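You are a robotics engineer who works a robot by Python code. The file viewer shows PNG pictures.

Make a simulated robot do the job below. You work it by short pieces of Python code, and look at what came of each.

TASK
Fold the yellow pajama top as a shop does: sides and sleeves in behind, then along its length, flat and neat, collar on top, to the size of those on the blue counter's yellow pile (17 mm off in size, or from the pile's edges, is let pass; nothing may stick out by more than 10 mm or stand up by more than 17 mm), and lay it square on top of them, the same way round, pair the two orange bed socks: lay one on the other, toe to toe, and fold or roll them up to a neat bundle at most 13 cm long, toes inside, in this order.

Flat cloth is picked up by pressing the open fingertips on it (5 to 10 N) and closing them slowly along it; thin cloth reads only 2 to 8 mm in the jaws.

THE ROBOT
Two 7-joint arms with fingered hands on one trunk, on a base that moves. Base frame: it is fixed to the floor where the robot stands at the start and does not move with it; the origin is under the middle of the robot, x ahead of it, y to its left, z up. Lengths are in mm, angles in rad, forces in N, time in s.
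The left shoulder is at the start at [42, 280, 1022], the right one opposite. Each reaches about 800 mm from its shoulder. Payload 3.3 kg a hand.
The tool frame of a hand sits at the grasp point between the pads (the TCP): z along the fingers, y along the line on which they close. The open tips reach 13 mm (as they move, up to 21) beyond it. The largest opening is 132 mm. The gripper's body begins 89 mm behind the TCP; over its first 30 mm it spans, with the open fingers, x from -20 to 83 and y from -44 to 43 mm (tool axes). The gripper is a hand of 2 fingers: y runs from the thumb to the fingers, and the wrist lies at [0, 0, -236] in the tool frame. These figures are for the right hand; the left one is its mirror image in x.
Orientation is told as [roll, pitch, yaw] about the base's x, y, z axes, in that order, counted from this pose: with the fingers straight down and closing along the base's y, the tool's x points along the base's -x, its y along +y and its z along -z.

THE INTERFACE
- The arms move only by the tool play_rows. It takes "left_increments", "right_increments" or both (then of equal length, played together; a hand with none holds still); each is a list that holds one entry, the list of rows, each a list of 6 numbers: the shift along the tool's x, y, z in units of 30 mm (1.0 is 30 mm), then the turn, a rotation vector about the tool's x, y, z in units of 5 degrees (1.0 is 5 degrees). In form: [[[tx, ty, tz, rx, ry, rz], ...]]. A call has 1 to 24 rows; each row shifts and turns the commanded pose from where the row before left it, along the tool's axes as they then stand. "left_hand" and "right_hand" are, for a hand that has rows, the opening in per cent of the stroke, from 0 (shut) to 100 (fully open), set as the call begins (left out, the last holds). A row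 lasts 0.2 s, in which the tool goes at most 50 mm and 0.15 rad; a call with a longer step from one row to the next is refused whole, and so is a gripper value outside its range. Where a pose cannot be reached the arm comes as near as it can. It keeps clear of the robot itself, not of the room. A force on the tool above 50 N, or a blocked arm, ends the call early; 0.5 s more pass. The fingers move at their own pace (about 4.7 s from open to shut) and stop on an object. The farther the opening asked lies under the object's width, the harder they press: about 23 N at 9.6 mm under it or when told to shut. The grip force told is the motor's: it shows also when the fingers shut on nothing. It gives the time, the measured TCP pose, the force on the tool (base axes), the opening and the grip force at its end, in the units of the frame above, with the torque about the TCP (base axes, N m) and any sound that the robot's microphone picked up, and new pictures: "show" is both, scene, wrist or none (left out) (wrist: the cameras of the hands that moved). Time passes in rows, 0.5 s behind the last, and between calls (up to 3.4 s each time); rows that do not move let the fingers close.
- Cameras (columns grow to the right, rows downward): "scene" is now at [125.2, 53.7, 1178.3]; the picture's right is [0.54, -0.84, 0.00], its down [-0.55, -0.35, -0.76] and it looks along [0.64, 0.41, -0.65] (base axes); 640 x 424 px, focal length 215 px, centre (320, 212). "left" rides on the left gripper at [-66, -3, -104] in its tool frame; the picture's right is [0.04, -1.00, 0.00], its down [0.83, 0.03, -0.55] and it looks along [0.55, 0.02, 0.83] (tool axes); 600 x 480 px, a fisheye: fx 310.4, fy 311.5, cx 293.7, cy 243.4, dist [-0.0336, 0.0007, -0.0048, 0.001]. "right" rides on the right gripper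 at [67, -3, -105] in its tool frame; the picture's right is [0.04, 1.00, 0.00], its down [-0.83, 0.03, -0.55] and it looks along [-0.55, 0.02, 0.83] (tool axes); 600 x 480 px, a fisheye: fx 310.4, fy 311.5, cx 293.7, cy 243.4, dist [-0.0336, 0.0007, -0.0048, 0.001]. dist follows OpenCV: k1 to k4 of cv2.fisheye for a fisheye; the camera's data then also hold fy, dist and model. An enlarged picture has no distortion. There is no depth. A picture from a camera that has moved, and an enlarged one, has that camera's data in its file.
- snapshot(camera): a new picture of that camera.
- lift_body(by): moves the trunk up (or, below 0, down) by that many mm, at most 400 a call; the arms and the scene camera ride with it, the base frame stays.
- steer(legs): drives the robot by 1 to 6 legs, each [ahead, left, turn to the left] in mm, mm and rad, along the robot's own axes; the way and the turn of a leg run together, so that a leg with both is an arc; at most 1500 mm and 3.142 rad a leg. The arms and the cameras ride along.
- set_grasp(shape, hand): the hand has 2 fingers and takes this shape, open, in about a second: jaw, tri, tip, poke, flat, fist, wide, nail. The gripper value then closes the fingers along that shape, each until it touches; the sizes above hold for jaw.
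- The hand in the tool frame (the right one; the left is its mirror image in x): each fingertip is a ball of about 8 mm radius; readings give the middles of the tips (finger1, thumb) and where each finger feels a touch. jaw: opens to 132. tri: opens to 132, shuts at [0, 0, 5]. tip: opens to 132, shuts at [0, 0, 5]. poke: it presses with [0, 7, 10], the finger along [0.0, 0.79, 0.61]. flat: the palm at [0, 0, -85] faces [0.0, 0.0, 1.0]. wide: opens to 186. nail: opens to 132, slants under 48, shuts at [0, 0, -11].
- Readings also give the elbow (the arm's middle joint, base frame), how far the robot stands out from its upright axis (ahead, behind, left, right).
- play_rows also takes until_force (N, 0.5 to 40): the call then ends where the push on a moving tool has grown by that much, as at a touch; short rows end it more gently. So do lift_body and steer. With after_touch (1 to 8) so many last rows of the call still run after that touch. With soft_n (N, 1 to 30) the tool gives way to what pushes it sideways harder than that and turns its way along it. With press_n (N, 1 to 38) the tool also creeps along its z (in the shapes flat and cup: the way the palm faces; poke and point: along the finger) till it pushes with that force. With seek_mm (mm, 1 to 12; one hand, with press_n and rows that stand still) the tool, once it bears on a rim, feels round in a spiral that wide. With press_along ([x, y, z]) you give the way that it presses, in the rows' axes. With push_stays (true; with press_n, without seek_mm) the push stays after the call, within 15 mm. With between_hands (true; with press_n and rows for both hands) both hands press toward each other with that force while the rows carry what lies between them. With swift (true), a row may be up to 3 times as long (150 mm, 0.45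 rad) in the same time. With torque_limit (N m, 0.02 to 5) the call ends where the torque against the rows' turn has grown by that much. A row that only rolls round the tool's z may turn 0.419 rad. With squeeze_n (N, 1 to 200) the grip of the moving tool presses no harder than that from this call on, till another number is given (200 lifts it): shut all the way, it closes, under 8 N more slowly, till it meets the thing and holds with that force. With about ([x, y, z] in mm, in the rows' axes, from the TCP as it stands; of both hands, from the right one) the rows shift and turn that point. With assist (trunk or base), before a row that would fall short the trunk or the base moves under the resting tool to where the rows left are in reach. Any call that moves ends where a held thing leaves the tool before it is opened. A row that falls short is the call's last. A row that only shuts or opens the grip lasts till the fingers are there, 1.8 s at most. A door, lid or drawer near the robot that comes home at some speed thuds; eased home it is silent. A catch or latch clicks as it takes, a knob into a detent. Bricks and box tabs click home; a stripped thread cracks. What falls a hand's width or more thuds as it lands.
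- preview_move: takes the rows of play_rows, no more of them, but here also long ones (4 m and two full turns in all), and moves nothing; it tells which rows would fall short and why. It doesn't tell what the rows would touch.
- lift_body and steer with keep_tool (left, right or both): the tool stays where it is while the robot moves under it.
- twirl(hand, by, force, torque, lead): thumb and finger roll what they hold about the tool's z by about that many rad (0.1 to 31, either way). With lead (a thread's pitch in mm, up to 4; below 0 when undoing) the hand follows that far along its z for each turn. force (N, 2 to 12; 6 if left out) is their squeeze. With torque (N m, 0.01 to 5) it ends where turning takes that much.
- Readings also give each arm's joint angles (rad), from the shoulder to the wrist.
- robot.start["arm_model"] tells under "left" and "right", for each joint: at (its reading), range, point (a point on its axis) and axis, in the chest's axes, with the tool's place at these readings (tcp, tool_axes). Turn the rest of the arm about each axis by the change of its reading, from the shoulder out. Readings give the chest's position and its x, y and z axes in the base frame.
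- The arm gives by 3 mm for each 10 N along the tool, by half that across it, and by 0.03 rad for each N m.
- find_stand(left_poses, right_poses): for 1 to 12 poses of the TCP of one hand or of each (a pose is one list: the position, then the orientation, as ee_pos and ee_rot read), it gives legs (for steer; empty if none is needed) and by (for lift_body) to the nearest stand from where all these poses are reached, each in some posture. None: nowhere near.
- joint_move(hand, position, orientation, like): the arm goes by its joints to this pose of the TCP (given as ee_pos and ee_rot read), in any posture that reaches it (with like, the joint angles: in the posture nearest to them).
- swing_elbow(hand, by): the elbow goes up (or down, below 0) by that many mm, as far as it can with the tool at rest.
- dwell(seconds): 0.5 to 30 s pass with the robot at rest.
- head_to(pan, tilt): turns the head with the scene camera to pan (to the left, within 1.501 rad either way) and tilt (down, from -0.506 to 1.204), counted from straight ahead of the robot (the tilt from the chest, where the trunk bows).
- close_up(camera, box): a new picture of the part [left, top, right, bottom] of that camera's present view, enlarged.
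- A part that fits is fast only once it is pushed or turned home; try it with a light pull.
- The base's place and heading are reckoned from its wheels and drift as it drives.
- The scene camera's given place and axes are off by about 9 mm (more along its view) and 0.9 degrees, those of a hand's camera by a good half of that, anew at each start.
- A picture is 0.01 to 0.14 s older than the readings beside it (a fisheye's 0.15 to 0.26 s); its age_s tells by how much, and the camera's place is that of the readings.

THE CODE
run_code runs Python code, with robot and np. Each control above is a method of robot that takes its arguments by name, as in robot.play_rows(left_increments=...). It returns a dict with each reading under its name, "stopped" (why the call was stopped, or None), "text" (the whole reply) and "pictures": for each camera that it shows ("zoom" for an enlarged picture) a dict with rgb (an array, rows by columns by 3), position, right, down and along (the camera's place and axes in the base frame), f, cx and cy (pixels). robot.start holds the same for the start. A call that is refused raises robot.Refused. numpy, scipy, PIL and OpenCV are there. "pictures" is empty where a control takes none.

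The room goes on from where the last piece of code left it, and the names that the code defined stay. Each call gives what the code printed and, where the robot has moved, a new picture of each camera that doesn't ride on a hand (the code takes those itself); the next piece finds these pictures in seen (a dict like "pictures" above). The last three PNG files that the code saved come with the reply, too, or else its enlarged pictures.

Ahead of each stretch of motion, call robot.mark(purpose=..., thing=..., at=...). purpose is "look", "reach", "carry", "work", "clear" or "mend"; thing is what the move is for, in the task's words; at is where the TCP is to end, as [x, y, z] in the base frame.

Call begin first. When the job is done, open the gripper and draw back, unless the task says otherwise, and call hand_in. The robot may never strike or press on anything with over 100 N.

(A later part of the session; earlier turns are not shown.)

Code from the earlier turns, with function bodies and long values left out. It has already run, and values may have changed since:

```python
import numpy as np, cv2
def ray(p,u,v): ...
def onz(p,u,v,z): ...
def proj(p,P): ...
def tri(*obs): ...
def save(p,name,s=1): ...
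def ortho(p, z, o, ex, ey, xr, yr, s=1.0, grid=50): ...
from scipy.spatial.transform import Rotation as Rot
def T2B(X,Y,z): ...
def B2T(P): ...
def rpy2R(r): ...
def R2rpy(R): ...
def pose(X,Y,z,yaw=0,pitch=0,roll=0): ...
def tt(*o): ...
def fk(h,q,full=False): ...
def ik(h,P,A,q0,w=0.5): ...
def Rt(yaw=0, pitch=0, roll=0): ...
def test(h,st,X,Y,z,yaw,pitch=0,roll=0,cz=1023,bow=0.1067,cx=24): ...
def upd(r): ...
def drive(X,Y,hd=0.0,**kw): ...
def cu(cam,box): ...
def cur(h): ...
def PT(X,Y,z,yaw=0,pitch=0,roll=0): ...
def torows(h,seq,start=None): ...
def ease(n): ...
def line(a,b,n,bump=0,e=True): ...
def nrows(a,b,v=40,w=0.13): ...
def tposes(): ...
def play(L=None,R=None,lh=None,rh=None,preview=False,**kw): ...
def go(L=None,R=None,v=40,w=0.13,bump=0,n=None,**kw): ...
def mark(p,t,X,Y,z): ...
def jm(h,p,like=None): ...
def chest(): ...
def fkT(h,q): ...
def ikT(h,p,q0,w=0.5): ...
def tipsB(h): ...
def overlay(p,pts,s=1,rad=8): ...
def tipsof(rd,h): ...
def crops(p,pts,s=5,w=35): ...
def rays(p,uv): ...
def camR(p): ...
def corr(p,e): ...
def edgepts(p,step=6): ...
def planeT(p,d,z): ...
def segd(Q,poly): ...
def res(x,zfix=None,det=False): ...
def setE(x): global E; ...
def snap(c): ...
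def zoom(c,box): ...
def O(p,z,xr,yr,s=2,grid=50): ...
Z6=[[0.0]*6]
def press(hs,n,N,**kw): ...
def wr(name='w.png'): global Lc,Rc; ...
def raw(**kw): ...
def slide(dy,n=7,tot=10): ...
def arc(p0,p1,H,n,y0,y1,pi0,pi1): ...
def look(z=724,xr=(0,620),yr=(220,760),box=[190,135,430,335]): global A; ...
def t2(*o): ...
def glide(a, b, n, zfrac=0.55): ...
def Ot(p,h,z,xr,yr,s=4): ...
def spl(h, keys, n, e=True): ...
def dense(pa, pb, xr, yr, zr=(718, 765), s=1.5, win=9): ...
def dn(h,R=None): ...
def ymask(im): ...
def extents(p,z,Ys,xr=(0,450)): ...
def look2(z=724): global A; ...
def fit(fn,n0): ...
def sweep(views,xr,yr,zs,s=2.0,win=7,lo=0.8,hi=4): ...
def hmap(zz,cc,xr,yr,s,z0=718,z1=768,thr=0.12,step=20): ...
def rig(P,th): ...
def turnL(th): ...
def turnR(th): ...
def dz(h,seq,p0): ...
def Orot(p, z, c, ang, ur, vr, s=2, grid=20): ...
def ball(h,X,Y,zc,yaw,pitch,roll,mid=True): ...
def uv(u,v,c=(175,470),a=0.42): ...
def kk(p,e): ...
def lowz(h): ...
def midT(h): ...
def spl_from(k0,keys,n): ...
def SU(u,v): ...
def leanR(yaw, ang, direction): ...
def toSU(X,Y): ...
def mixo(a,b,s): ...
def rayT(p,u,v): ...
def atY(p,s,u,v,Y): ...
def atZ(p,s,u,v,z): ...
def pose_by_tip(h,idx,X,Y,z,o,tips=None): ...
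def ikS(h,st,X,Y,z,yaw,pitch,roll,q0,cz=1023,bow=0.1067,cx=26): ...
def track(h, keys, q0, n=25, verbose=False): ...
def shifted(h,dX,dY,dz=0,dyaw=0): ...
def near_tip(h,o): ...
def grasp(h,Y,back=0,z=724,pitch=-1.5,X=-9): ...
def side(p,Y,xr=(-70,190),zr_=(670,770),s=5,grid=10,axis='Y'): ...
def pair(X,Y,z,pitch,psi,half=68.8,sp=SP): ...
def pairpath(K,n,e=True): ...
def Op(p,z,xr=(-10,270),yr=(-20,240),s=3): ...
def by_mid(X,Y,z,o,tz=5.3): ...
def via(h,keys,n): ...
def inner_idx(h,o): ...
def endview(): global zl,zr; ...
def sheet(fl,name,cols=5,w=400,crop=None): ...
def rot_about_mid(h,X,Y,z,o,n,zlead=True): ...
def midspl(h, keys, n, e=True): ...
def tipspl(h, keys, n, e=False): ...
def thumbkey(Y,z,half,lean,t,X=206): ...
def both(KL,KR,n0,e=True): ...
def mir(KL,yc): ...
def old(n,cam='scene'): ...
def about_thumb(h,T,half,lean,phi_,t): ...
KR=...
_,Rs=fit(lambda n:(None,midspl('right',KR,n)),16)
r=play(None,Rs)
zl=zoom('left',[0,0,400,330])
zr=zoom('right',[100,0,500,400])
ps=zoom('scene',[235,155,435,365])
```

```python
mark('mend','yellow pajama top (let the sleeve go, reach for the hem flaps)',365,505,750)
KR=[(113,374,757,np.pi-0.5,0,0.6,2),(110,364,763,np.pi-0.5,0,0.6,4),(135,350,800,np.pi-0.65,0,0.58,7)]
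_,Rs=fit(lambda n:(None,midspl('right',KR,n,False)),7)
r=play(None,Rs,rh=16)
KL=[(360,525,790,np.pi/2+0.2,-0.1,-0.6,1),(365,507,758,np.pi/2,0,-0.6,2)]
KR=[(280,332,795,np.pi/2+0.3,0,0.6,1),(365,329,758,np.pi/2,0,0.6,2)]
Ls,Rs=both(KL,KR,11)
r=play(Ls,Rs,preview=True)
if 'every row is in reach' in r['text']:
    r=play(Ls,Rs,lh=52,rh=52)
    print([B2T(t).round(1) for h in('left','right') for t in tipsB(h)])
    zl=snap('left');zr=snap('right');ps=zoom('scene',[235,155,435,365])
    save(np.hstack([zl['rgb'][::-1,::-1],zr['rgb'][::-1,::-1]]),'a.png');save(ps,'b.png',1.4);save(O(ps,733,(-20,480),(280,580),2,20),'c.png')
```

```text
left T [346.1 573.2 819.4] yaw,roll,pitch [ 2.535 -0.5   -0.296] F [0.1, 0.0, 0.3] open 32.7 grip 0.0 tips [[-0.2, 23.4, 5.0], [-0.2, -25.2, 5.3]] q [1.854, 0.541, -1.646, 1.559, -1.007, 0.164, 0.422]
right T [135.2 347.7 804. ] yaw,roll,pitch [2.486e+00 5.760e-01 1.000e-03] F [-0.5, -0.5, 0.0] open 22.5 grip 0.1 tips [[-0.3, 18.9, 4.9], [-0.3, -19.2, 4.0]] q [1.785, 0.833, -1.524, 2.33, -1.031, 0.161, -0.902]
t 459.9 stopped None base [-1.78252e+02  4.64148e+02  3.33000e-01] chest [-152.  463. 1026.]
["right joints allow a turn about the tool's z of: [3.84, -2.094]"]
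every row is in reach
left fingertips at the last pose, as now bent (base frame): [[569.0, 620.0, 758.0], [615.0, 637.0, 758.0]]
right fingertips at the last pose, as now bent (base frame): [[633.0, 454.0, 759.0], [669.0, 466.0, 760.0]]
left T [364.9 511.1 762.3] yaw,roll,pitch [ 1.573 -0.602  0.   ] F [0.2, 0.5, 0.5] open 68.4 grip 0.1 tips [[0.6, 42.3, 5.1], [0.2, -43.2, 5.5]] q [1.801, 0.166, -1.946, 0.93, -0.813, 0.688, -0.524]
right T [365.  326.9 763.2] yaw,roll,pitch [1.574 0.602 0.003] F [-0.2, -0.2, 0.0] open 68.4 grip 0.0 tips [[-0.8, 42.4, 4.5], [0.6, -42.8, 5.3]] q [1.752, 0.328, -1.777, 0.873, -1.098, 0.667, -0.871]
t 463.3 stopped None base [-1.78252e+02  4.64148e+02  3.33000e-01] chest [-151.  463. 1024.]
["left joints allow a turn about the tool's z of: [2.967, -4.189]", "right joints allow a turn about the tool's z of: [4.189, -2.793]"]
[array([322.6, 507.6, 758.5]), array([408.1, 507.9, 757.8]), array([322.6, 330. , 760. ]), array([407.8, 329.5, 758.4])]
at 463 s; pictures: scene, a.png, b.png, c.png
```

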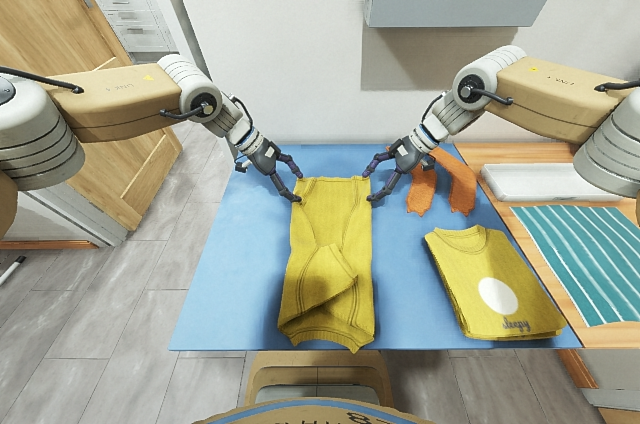

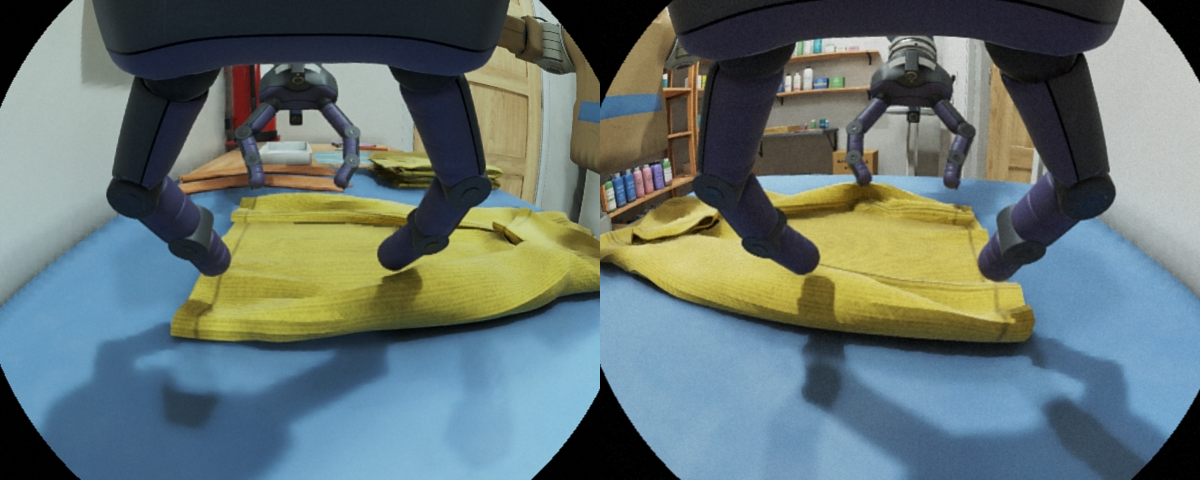

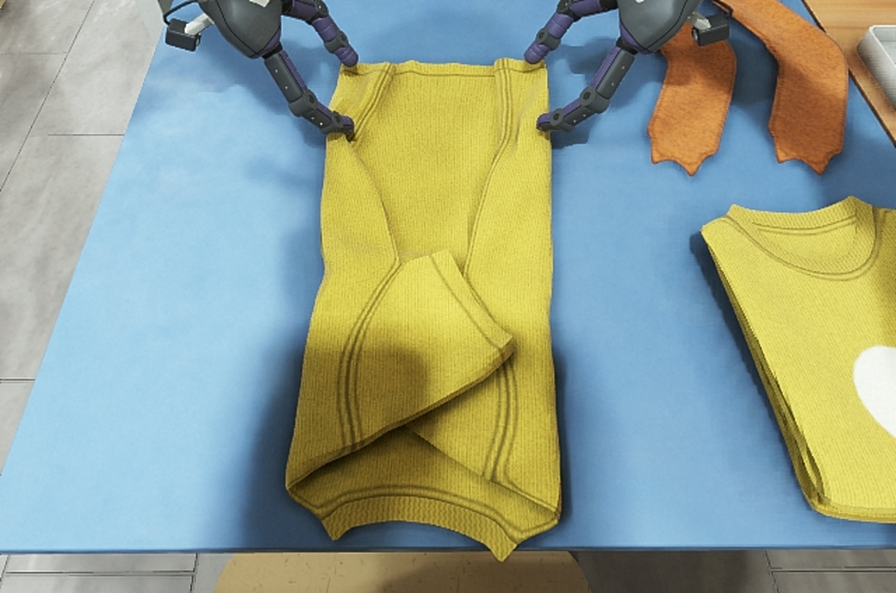

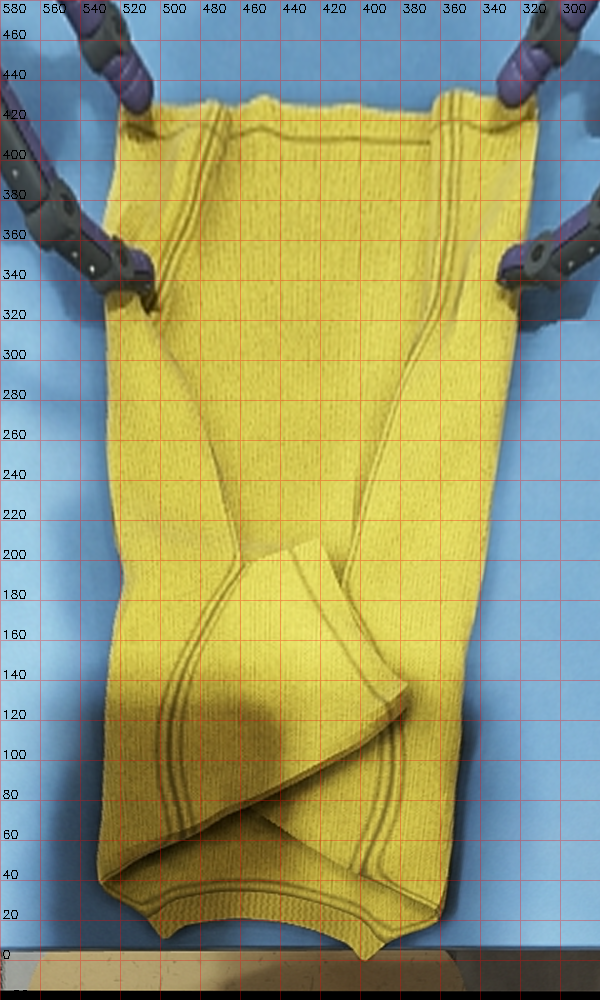

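```python
mark('mend','yellow pajama top (stroke the hem flaps inward)',368,468,739)
o=(np.pi/2,0,-0.6);o2=(np.pi/2,0,0.6)
KL=[(365,506,744,*o,1),(366,498,735,*o,2),(369,464,734.5,*o,5)]
KR=[(365,330,744,*o2,1),(365,336,734.5,*o2,2),(366,368,734,*o2,5)]
Ls,Rs=both(KL,KR,12)
r=play(Ls,Rs)
print([B2T(t).round(1) for h in('left','right') for t in tipsB(h)])
zl=snap('left');zr=snap('right');ps=zoom('scene',[235,155,435,365])
save(np.hstack([zl['rgb'][::-1,::-1],zr['rgb'][::-1,::-1]]),'a.png');save(ps,'b.png',1.4);save(O(ps,733,(-20,480),(280,580),2,20),'c.png')
```

```text
left T [369.6 466.5 739. ] yaw,roll,pitch [ 1.569e+00 -5.970e-01  1.000e-03] F [-0.1, 0.0, 0.5] open 68.4 grip 0.1 tips [[0.6, 42.3, 5.1], [0.2, -43.2, 5.5]] q [1.738, -0.009, -1.998, 0.733, -0.763, 0.726, -0.499]
right T [366.2 365.  737.5] yaw,roll,pitch [1.574 0.6   0.003] F [-0.1, -0.7, 0.5] open 68.4 grip 0.0 tips [[-0.8, 42.4, 4.5], [0.6, -42.8, 5.3]] q [1.693, 0.234, -1.772, 0.817, -1.04, 0.625, -0.829]
t 466.0 stopped None base [-1.78252e+02  4.64148e+02  3.33000e-01] chest [-151.  463. 1024.]
["left joints allow a turn about the tool's z of: [3.142, -3.84]", "right joints allow a turn about the tool's z of: [4.363, -2.967]"]
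[array([327.2, 463.3, 735.1]), array([412.7, 463.2, 734.6]), array([323.8, 368.1, 734.3]), array([409. , 367.6, 732.7])]
at 466 s; pictures: scene, a.png, b.png, c.png
```

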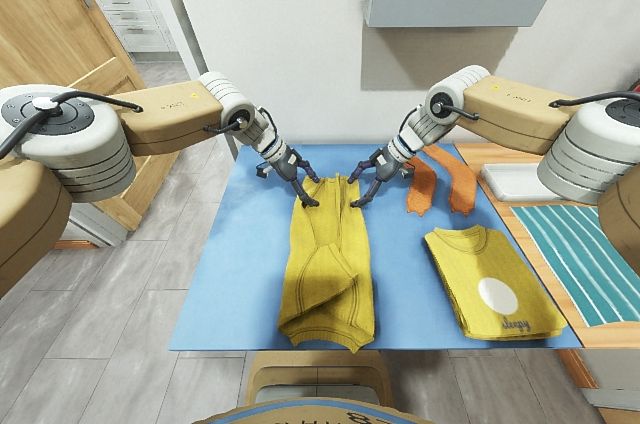

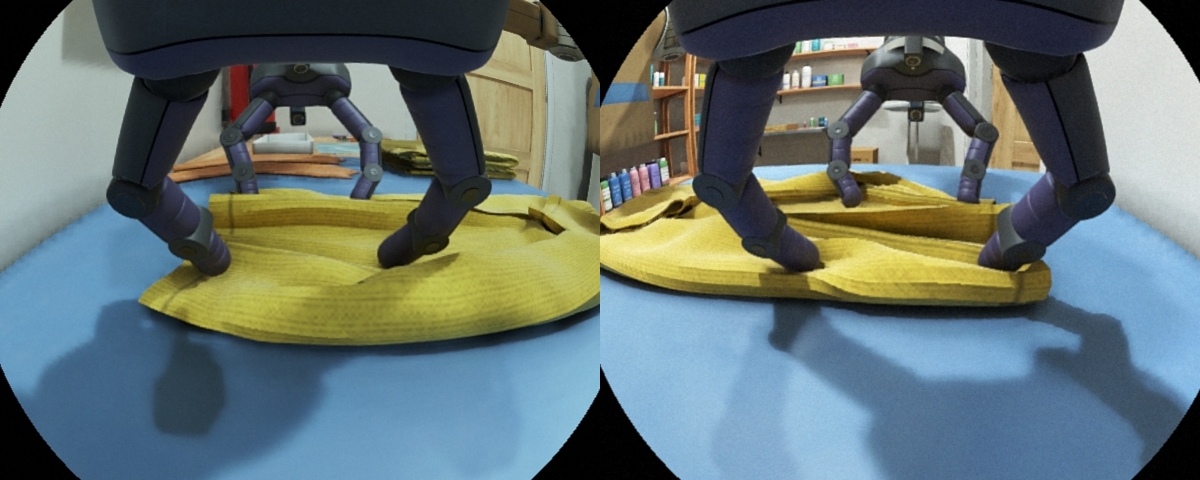

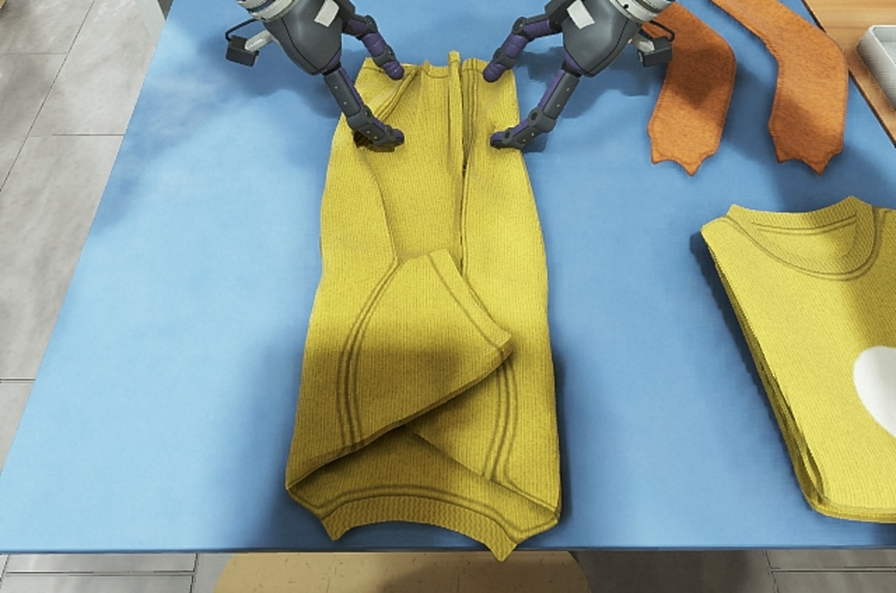

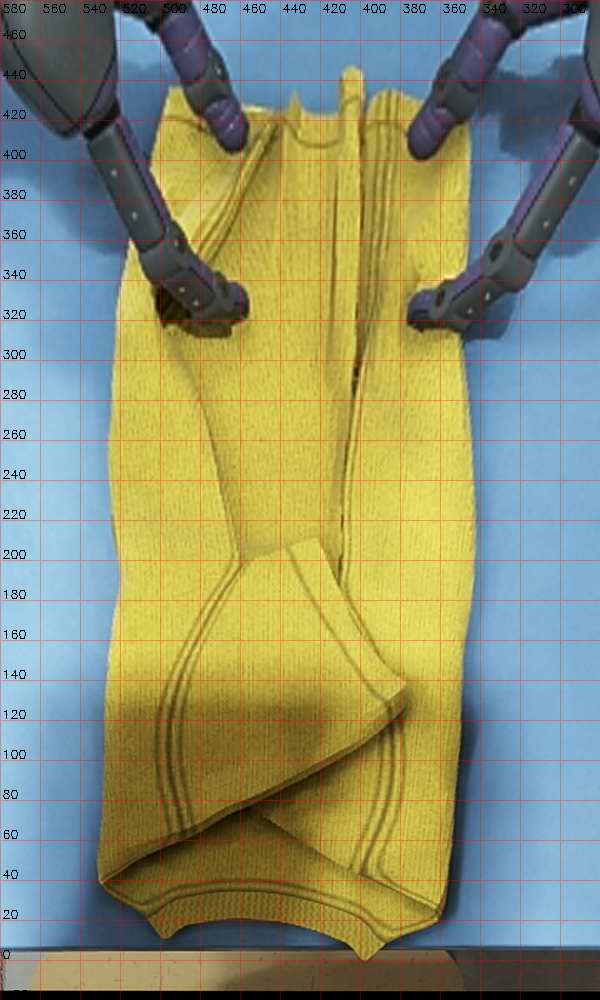

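```python
mark('mend','yellow pajama top (flatten the ridge)',368,492,737)
r=press(('left','right'),3,3)
Ls=line(cur('left'),shifted('left',2,25),7);Rs=line(cur('right'),shifted('right',0,-38),7)
r=play(Ls,Rs,press_n=3)
print([B2T(t).round(1) for h in('left','right') for t in tipsB(h)])
zl=snap('left');zr=snap('right');ps=zoom('scene',[255,155,415,285])
save(np.hstack([zl['rgb'][::-1,::-1],zr['rgb'][::-1,::-1]]),'a.png');save(ps,'b.png',1.4);save(O(ps,733,(160,480),(280,580),3,20),'c.png')
```

```text
left T [369.4 465.1 736.8] yaw,roll,pitch [ 1.57e+00 -5.97e-01 -1.00e-03] F [-0.2, 0.5, 1.1] open 68.4 grip 0.0 tips [[0.6, 42.3, 5.1], [0.2, -43.2, 5.5]] q [1.733, -0.012, -1.998, 0.73, -0.759, 0.723, -0.497]
right T [366.1 366.2 737. ] yaw,roll,pitch [1.574 0.602 0.003] F [-0.2, -0.8, 0.9] open 67.8 grip 0.0 tips [[-0.8, 42.4, 4.5], [0.6, -42.8, 5.3]] q [1.691, 0.23, -1.772, 0.813, -1.038, 0.625, -0.827]
t 467.0 stopped None base [-1.78252e+02  4.64148e+02  3.33000e-01] chest [-151.  463. 1024.]
["left joints allow a turn about the tool's z of: [3.142, -3.84]", "right joints allow a turn about the tool's z of: [4.363, -2.967]"]
left T [371.  485.7 734.9] yaw,roll,pitch [ 1.569 -0.606 -0.004] F [0.8, -3.4, 9.1] open 68.7 grip 0.1 tips [[0.6, 42.3, 5.1], [0.2, -43.2, 5.5]] q [1.73, 0.044, -1.998, 0.763, -0.754, 0.724, -0.529]
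right T [366.  336.  735.3] yaw,roll,pitch [ 1.574  0.606 -0.002] F [-2.6, 3.5, 12.8] open 69.0 grip 0.1 tips [[-0.1, 42.7, 5.5], [0.2, -42.0, 5.4]] q [1.691, 0.297, -1.791, 0.831, -1.037, 0.653, -0.876]
t 468.9 stopped None base [-1.78252e+02  4.64148e+02  3.33000e-01] chest [-153.  463. 1024.]
["left joints allow a turn about the tool's z of: [2.967, -3.84]", "right joints allow a turn about the tool's z of: [4.363, -2.793]"]
[array([328.7, 482.3, 730.8]), array([414.2, 482.3, 730.7]), array([323.3, 339.1, 730.7]), array([408. , 339. , 730.9])]
at 469 s; pictures: scene, a.png, b.png, c.png
```

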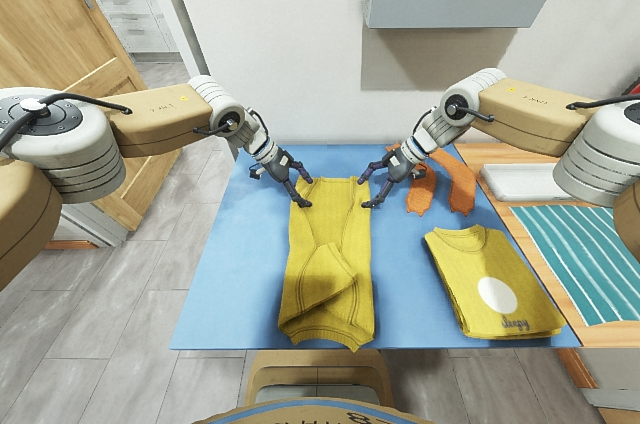

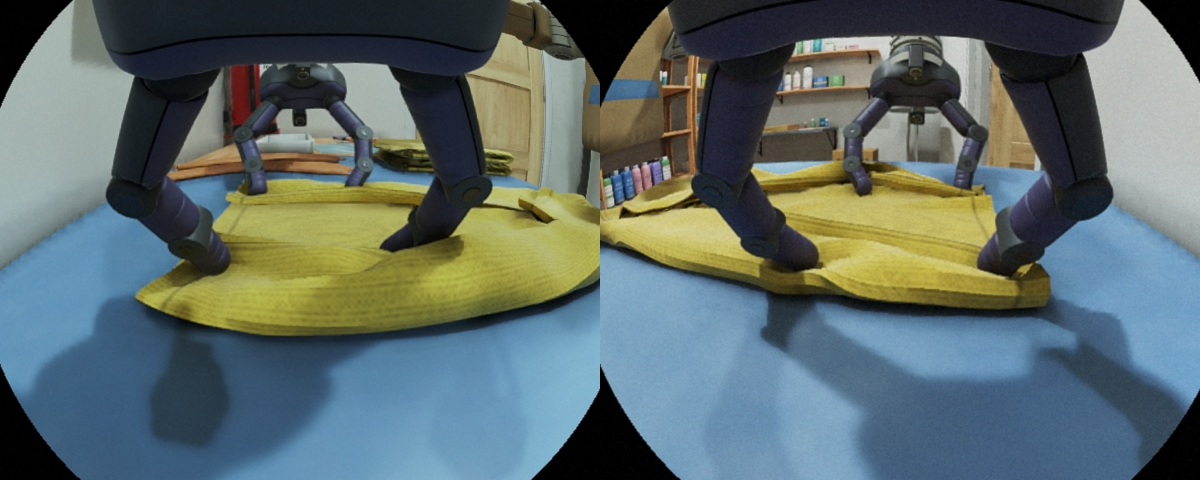

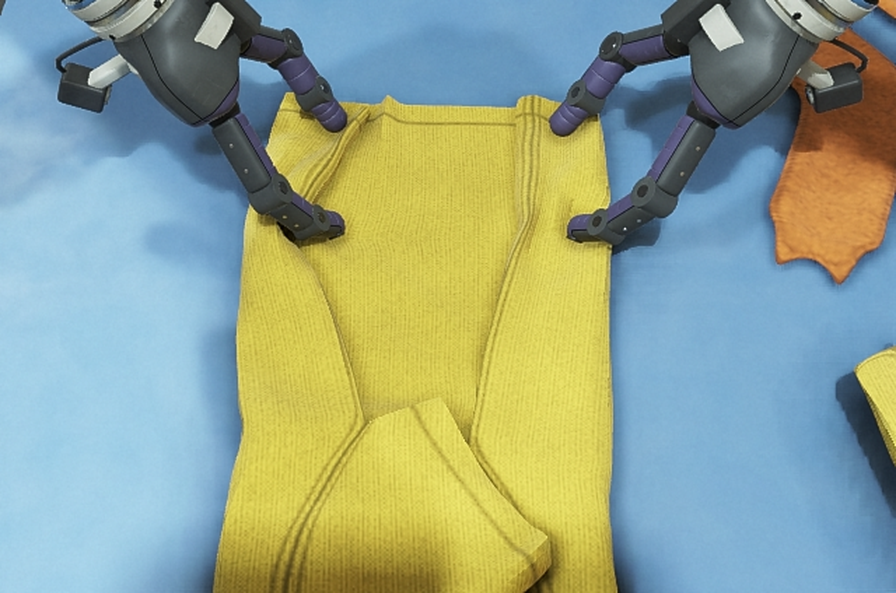

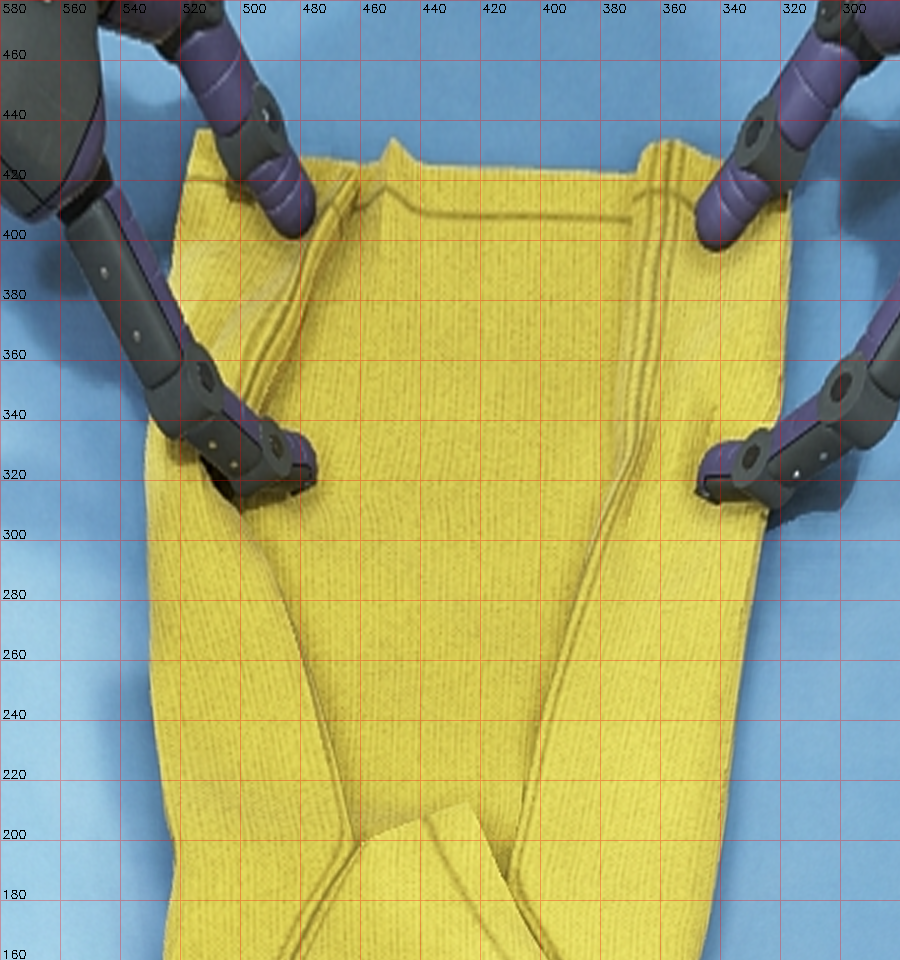

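```python
mark('mend','yellow pajama top (pinch the hem flaps by their edges)',388,482,765)
KL=[(371,478,760,np.pi/2,0,-0.55,1),(378,482,778,0.8,-0.2,-0.35,2.5),(388,484,768,0,-0.33,-0.1,4)]
KR=[(366,339,755,np.pi/2,0,0.55,1),(376,348,775,np.pi-0.8,-0.2,0.35,2.5),(386,364,768,np.pi,-0.33,0.1,4)]
Ls,Rs=both(KL,KR,14)
r=play(Ls,Rs,preview=True)
if 'every row is in reach' in r['text']:
    r=play(Ls,Rs,lh=16,rh=16)
    print([B2T(t).round(1) for h in('left','right') for t in tipsB(h)])
    zl=zoom('left',[150,40,450,340]);zr=zoom('right',[150,40,450,340]);ps=zoom('scene',[255,155,415,285])
    save(np.hstack([zl['rgb'],zr['rgb']]),'a.png');save(ps,'b.png',1.4)
    save(np.hstack([Ot(zl,'left',732,(300,450),(430,540),4),Ot(zr,'right',732,(300,450),(300,410),4)]),'c.png')
```

```text
Traceback (most recent call last):
  File "code220", line 5, in <module>
    Ls,Rs=both(KL,KR,14)
          ~~~~^^^^^^^^^^
  File "code180", line 3, in both
    def both(KL,KR,n0,e=True): return fit(lambda n:(midspl('left',KL,n,e),midspl('right',KR,n,e)),n0)
                                      ~~~^^^^^^^^^^^^^^^^^^^^^^^^^^^^^^^^^^^^^^^^^^^^^^^^^^^^^^^^^^^^
  File "code73", line 10, in fit
    raise ValueError('too long')
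ValueError: too long
at 469 s; pictures: none, as the robot has not moved
```

```python
def retime(h,K,wrot=330):
    # times by the way gone (mm, turn weighted)
    P,R=cur(h);prev=(P,R);t=0;out=[]
    for k in K:
        q=by_mid(*k[:3],tuple(k[3:6]));d=np.linalg.norm(q[0]-prev[0]);a=np.linalg.norm(Rot.from_matrix(prev[1].T@q[1]).as_rotvec())*wrot
        t+=max(d,a,12);out.append(t);prev=q
    return np.array(out)
def auto(KL=None,KR=None,n0=4,e=True):
    ts=[retime(h,K) for h,K in(('left',KL),('right',KR)) if K is not None]
    t=np.cumsum(np.max([np.diff(np.r_[0,x]) for x in ts],axis=0))
    f=lambda h,K,n:None if K is None else midspl(h,[(*k[:6],tt) for k,tt in zip(K,t)],n,e)
    return fit(lambda n:(f('left',KL,n),f('right',KR,n)),n0)
KL=[(371,478,760,np.pi/2-0.1,0,-0.55),(378,482,778,0.8,-0.2,-0.35),(388,484,768,0,-0.33,-0.1)]
KR=[(366,339,755,np.pi/2+0.1,0,0.55),(376,348,775,np.pi-0.8,-0.2,0.35),(386,364,768,np.pi,-0.33,0.1)]
Ls,Rs=auto(KL,KR);print(len(Ls))
r=play(Ls,Rs,preview=True)
if 'every row is in reach' in r['text']:
    r=play(Ls,Rs,lh=16,rh=16)
    print([B2T(t).round(1) for h in('left','right') for t in tipsB(h)])
    zl=zoom('left',[150,40,450,340]);zr=zoom('right',[150,40,450,340]);ps=zoom('scene',[255,155,415,285])
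    save(np.hstack([zl['rgb'],zr['rgb']]),'a.png');save(ps,'b.png',1.4)
    save(np.hstack([Ot(zl,'left',732,(300,450),(430,540),4),Ot(zr,'right',732,(300,450),(300,410),4)]),'c.png')
```

```text
16
every row is in reach
left fingertips at the last pose, as now bent (base frame): [[608.0, 654.0, 762.0], [634.0, 573.0, 768.0]]
right fingertips at the last pose, as now bent (base frame): [[675.0, 456.0, 759.0], [644.0, 536.0, 767.0]]
left T [386.2 484.9 769.3] yaw,roll,pitch [-0.002 -0.097 -0.33 ] F [0.7, 0.0, 0.0] open 21.3 grip 0.1 tips [[0.0, 18.4, 5.5], [-0.3, -19.6, 4.6]] q [2.011, -0.225, -2.196, 0.972, -0.935, 0.361, -1.817]
right T [384.9 360.5 767.3] yaw,roll,pitch [-3.14   0.088 -0.33 ] F [0.0, -0.5, -0.4] open 20.1 grip 0.1 tips [[-0.5, 17.5, 4.9], [0.0, -19.6, 5.3]] q [2.054, 0.037, -2.178, 1.258, -0.913, 0.244, -1.852]
t 473.8 stopped None base [-1.78252e+02  4.64148e+02  3.33000e-01] chest [-151.  463. 1022.]
["left joints allow a turn about the tool's z of: [0.698, -5.934]", "right joints allow a turn about the tool's z of: [5.236, -1.396]"]
[array([388.6, 502.6, 762.5]), array([387.4, 464.9, 766.8]), array([386.5, 343.5, 761.1]), array([386. , 380.5, 763.9])]
at 474 s; pictures: scene, a.png, b.png, c.png
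```

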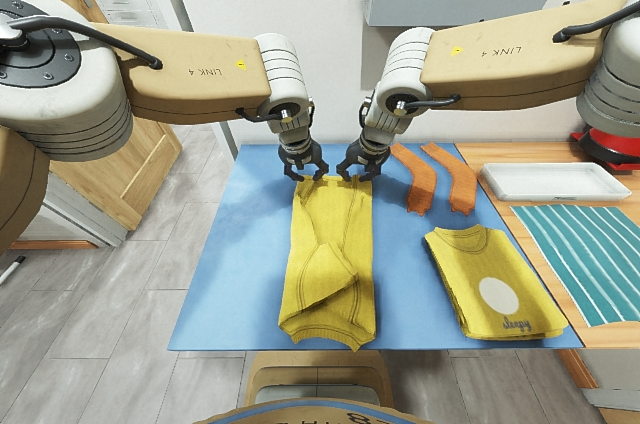

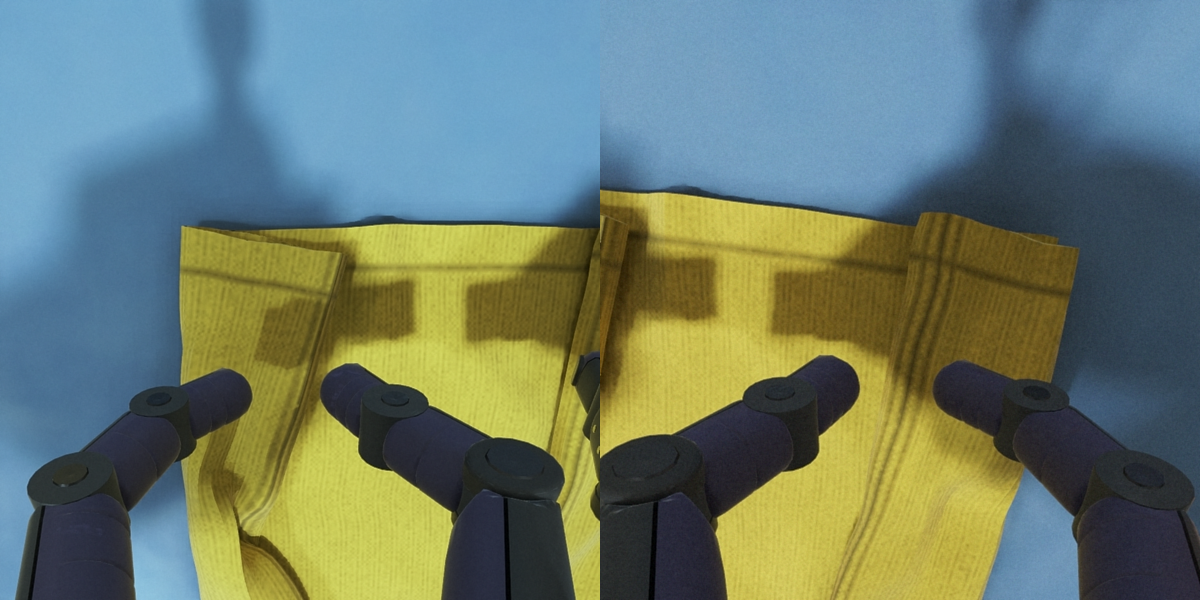

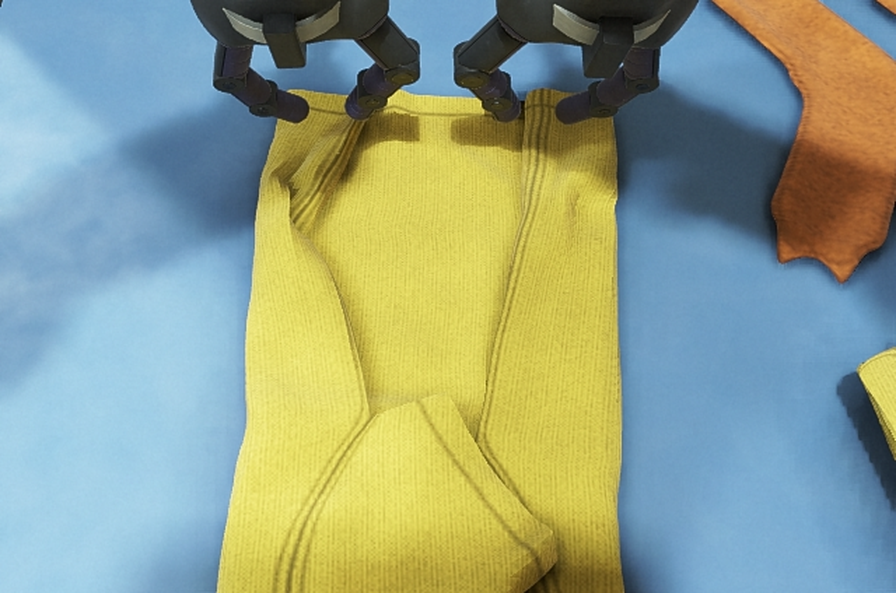

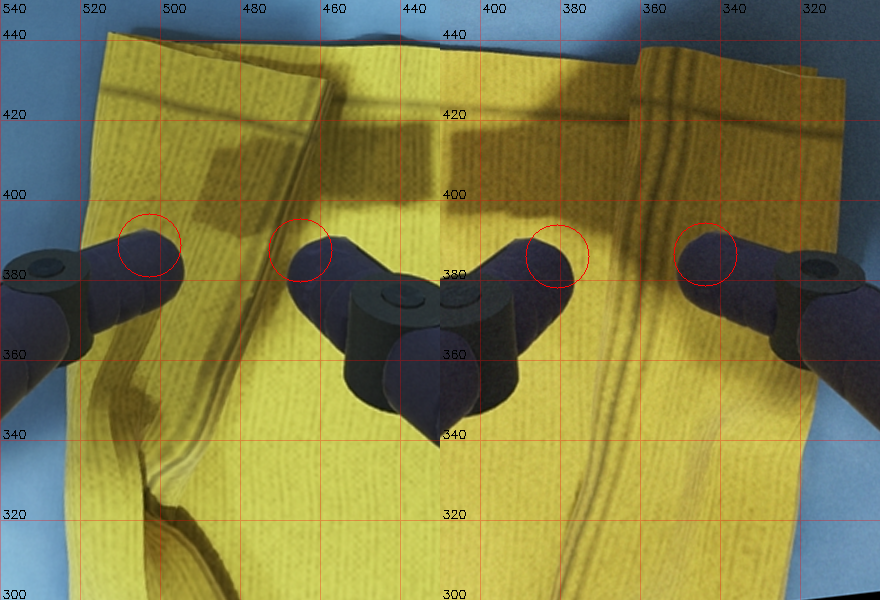

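```python
KL=[(374,481,752,0,-0.33,-0.05),(372,480.5,733.3,0,-0.33,-0.02)]
KR=[(399,361.5,752,np.pi,-0.33,0.05),(402,361.5,733.3,np.pi,-0.33,0.02)]
Ls,Rs=auto(KL,KR,6)
r=play(Ls,Rs,preview=True)
if 'every row is in reach' in r['text']:
    r=play(Ls,Rs)
    print([B2T(t).round(1) for h in('left','right') for t in tipsB(h)])
    zl=zoom('left',[200,100,400,300]);zr=zoom('right',[190,100,390,300]);ps=zoom('scene',[275,155,395,225])
    save(np.hstack([zl['rgb'],zr['rgb']]),'a.png');save(ps,'b.png',1.6)
```

```text
every row is in reach
left fingertips at the last pose, as now bent (base frame): [[601.0, 622.0, 733.0], [613.0, 587.0, 734.0]]
right fingertips at the last pose, as now bent (base frame): [[680.0, 485.0, 733.0], [668.0, 520.0, 734.0]]
left T [370.  480.8 738. ] yaw,roll,pitch [-0.004 -0.022 -0.325] F [0.8, 0.1, 1.4] open 21.6 grip 0.1 tips [[0.0, 18.4, 5.5], [-0.3, -19.6, 4.6]] q [1.866, -0.281, -2.037, 0.852, -1.138, 0.182, -1.939]
right T [400.4 361.9 738. ] yaw,roll,pitch [ 3.141  0.024 -0.326] F [0.1, -0.3, 1.1] open 20.1 grip 0.0 tips [[-0.5, 17.5, 4.9], [0.0, -19.6, 5.3]] q [1.941, -0.073, -2.204, 1.04, -0.958, 0.253, -1.929]
t 475.9 stopped None base [-1.78252e+02  4.64148e+02  3.33000e-01] chest [-151.  463. 1024.]
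["left joints allow a turn about the tool's z of: [0.0, -5.76]", "right joints allow a turn about the tool's z of: [5.585, -1.222]"]
[array([371.9, 499.1, 732.4]), array([371.5, 461.1, 734.1]), array([401.6, 344.5, 732.8]), array([401.9, 381.6, 733.4])]
at 476 s; pictures: scene, a.png, b.png
```

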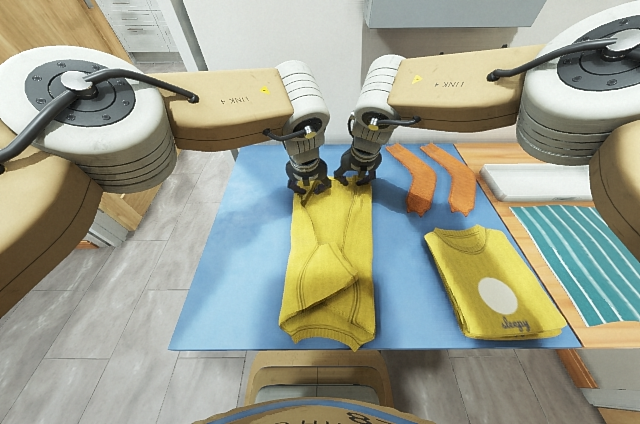

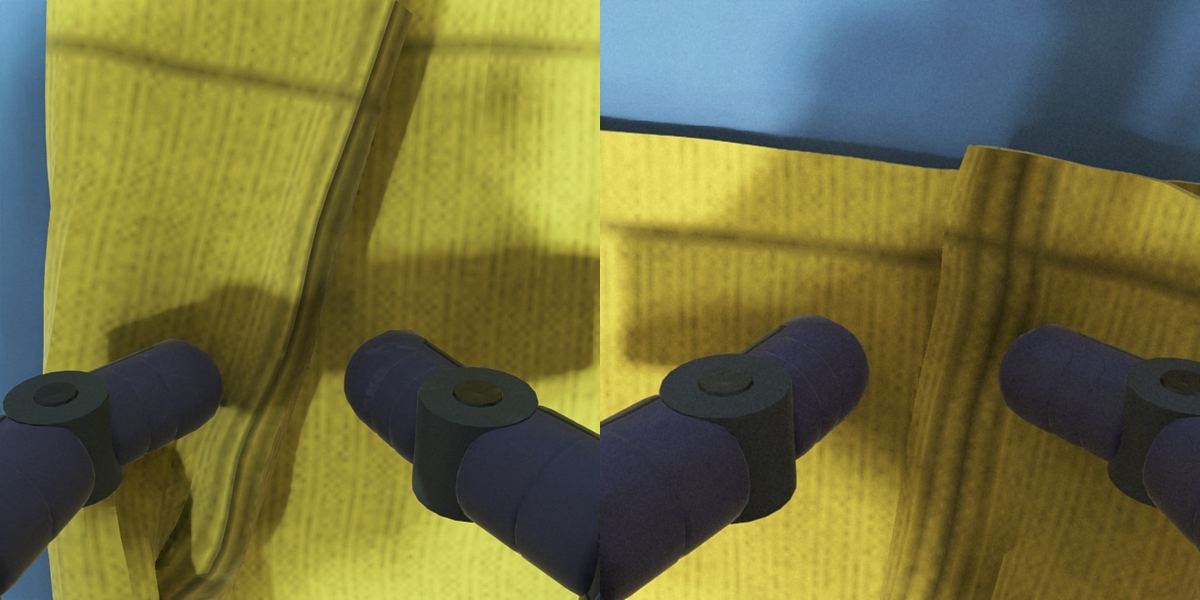

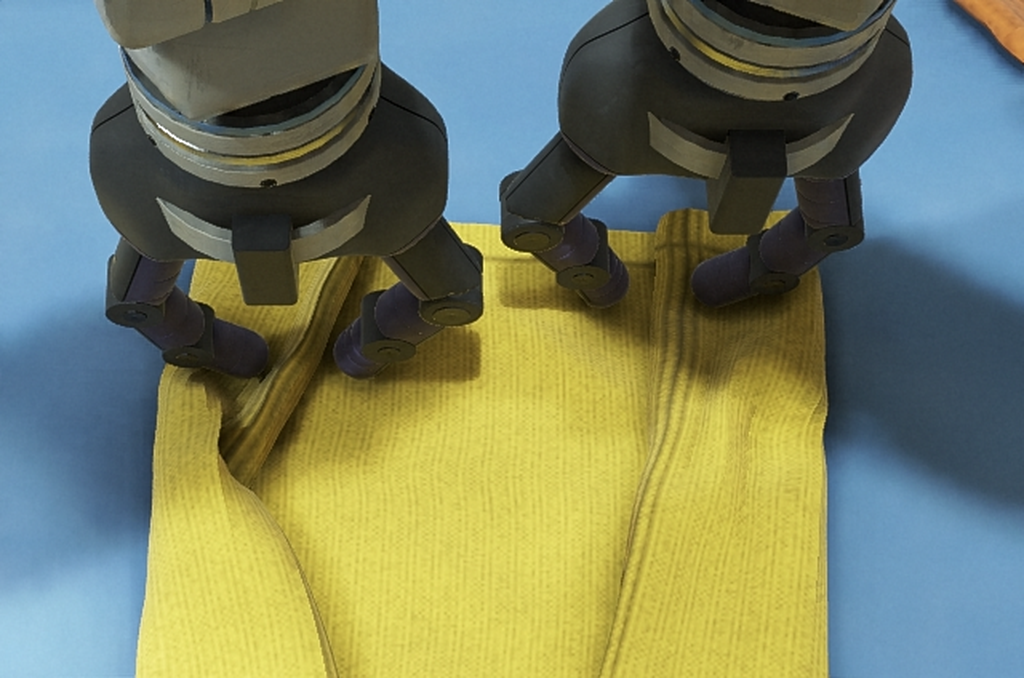

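```python
rows=[[[0,8.5/3.5/30,-0.5/30,0,0,0]]*3+[[0,8.5/7/30,0,0,0,0]]+Z6*2]
r=raw(left_increments=rows,right_increments=rows,left_hand=0,right_hand=0)
print([B2T(t).round(1) for h in('left','right') for t in tipsB(h)])
KL=[(373,484,748,0,-0.33,-0.3)];KR=[(402,358,747,np.pi,-0.33,0.3)]
Ls,Rs=auto(KL,KR,4)
r=play(Ls,Rs)
zl=zoom('left',[170,70,430,330]);zr=zoom('right',[160,70,420,330]);ps=zoom('scene',[275,155,395,235])
save(np.hstack([zl['rgb'],zr['rgb']]),'a.png');save(ps,'b.png',1.6)
```

```text
left T [369.4 489.4 739.6] yaw,roll,pitch [-0.004 -0.022 -0.323] F [0.5, 0.3, 1.4] open 0.0 grip 22.3 tips [[-0.7, 8.2, 7.0], [0.6, -6.4, 5.8]] q [1.876, -0.241, -2.021, 0.911, -1.14, 0.159, -1.929]
right T [399.8 353.3 739.3] yaw,roll,pitch [ 3.141  0.024 -0.326] F [0.1, -0.7, 0.5] open 0.0 grip 22.9 tips [[0.3, 6.2, 7.3], [0.2, -2.2, 4.8]] q [1.951, -0.044, -2.201, 1.075, -0.956, 0.243, -1.93]
t 477.5 stopped None base [-1.78252e+02  4.64148e+02  3.33000e-01] chest [-151.  463. 1024.]
[]
[array([372.4, 497.4, 733. ]), array([370.6, 482.9, 734. ]), array([402.5, 347.3, 732.3]), array([401.5, 355.6, 734.9])]
left T [371.1 486.  752.5] yaw,roll,pitch [ 0.007 -0.293 -0.334] F [0.3, 0.3, -0.1] open 0.0 grip 22.3 tips [[-0.7, 8.2, 7.0], [0.6, -6.4, 5.8]] q [1.855, 0.068, -1.883, 1.23, -0.944, 0.068, -1.95]
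right T [400.5 355.9 751.6] yaw,roll,pitch [ 3.136  0.3   -0.335] F [-0.4, -0.6, 0.0] open 0.0 grip 6.6 tips [[0.6, 7.1, 6.4], [0.4, -5.8, 5.1]] q [1.937, 0.225, -2.101, 1.264, -0.754, 0.223, -2.014]
t 478.8 stopped None base [-1.78252e+02  4.64148e+02  3.33000e-01] chest [-151.  463. 1024.]
["left joints allow a turn about the tool's z of: [1.396, -5.411]", "right joints allow a turn about the tool's z of: [5.585, -1.222]"]
at 479 s; pictures: scene, a.png, b.png
```

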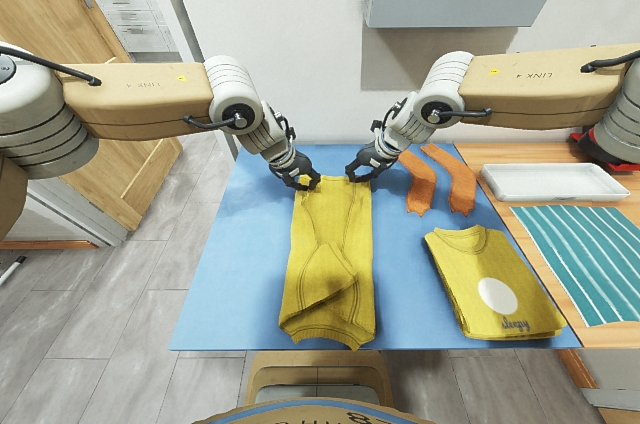

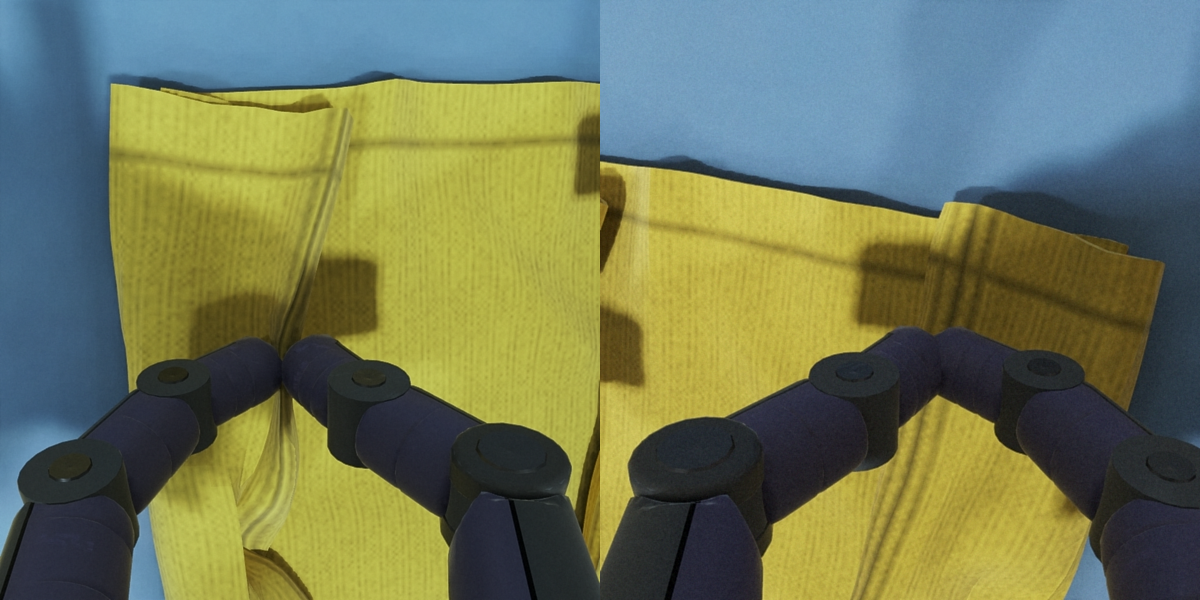

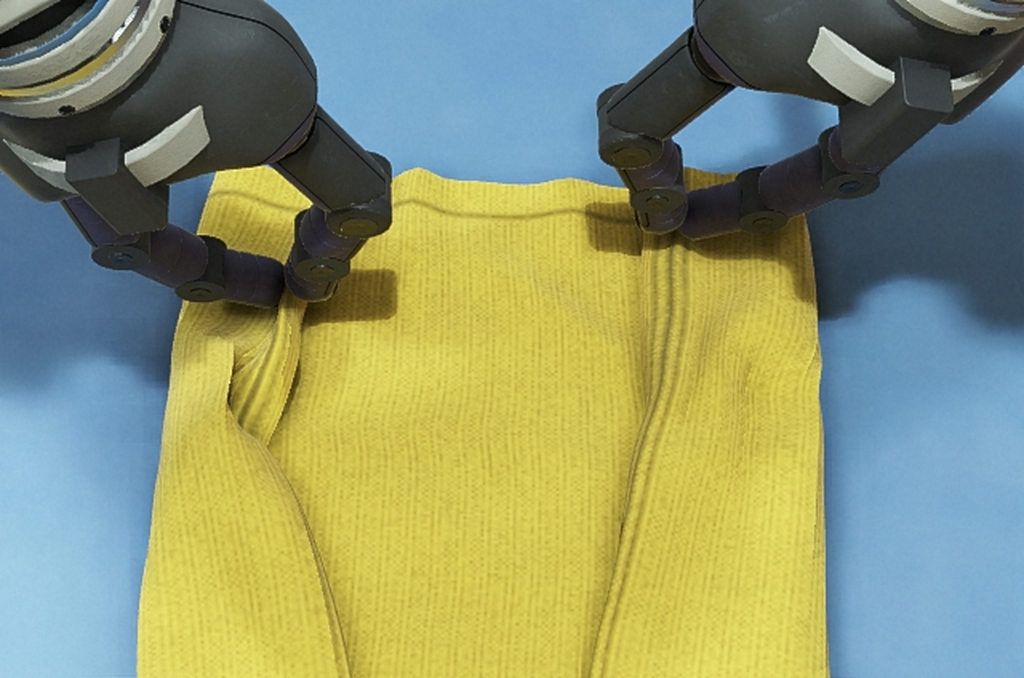

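```python
mark('mend','yellow pajama top (pinch the right flap again)',402,358,738)
KR=[(402,358,750,np.pi,-0.33,0.15),(402,358.5,743,np.pi,-0.33,0.0),(402,358.5,732,np.pi,-0.33,-0.04)]
_,Rs=auto(None,KR,6,False)
r=play(None,Rs,rh=14.5)
print([B2T(t).round(1) for t in tipsB('right')])
zr=zoom('right',[210,120,370,280]);ps=zoom('scene',[325,165,385,205])
save(zr,'a.png');save(ps,'b.png',1.3)
```

```text
left T [370.9 486.4 752.3] yaw,roll,pitch [ 0.007 -0.293 -0.332] F [0.1, 0.2, 0.1] open 0.0 grip 22.4 tips [[-0.7, 8.2, 7.0], [0.6, -6.4, 5.8]] q [1.854, 0.066, -1.883, 1.229, -0.944, 0.07, -1.95]
right T [400.  359.2 737.1] yaw,roll,pitch [-3.138 -0.037 -0.33 ] F [0.1, -0.4, 1.1] open 18.6 grip 0.0 tips [[0.1, 16.9, 4.9], [0.5, -18.7, 5.5]] q [1.939, -0.133, -2.236, 0.988, -1.004, 0.269, -1.923]
t 481.1 stopped None base [-1.78252e+02  4.64148e+02  3.33000e-01] chest [-151.  463. 1024.]
["right joints allow a turn about the tool's z of: [5.76, -1.222]"]
[array([401.5, 342.1, 733.1]), array([402.4, 377.6, 731.4])]
at 481 s; pictures: scene, a.png, b.png
```

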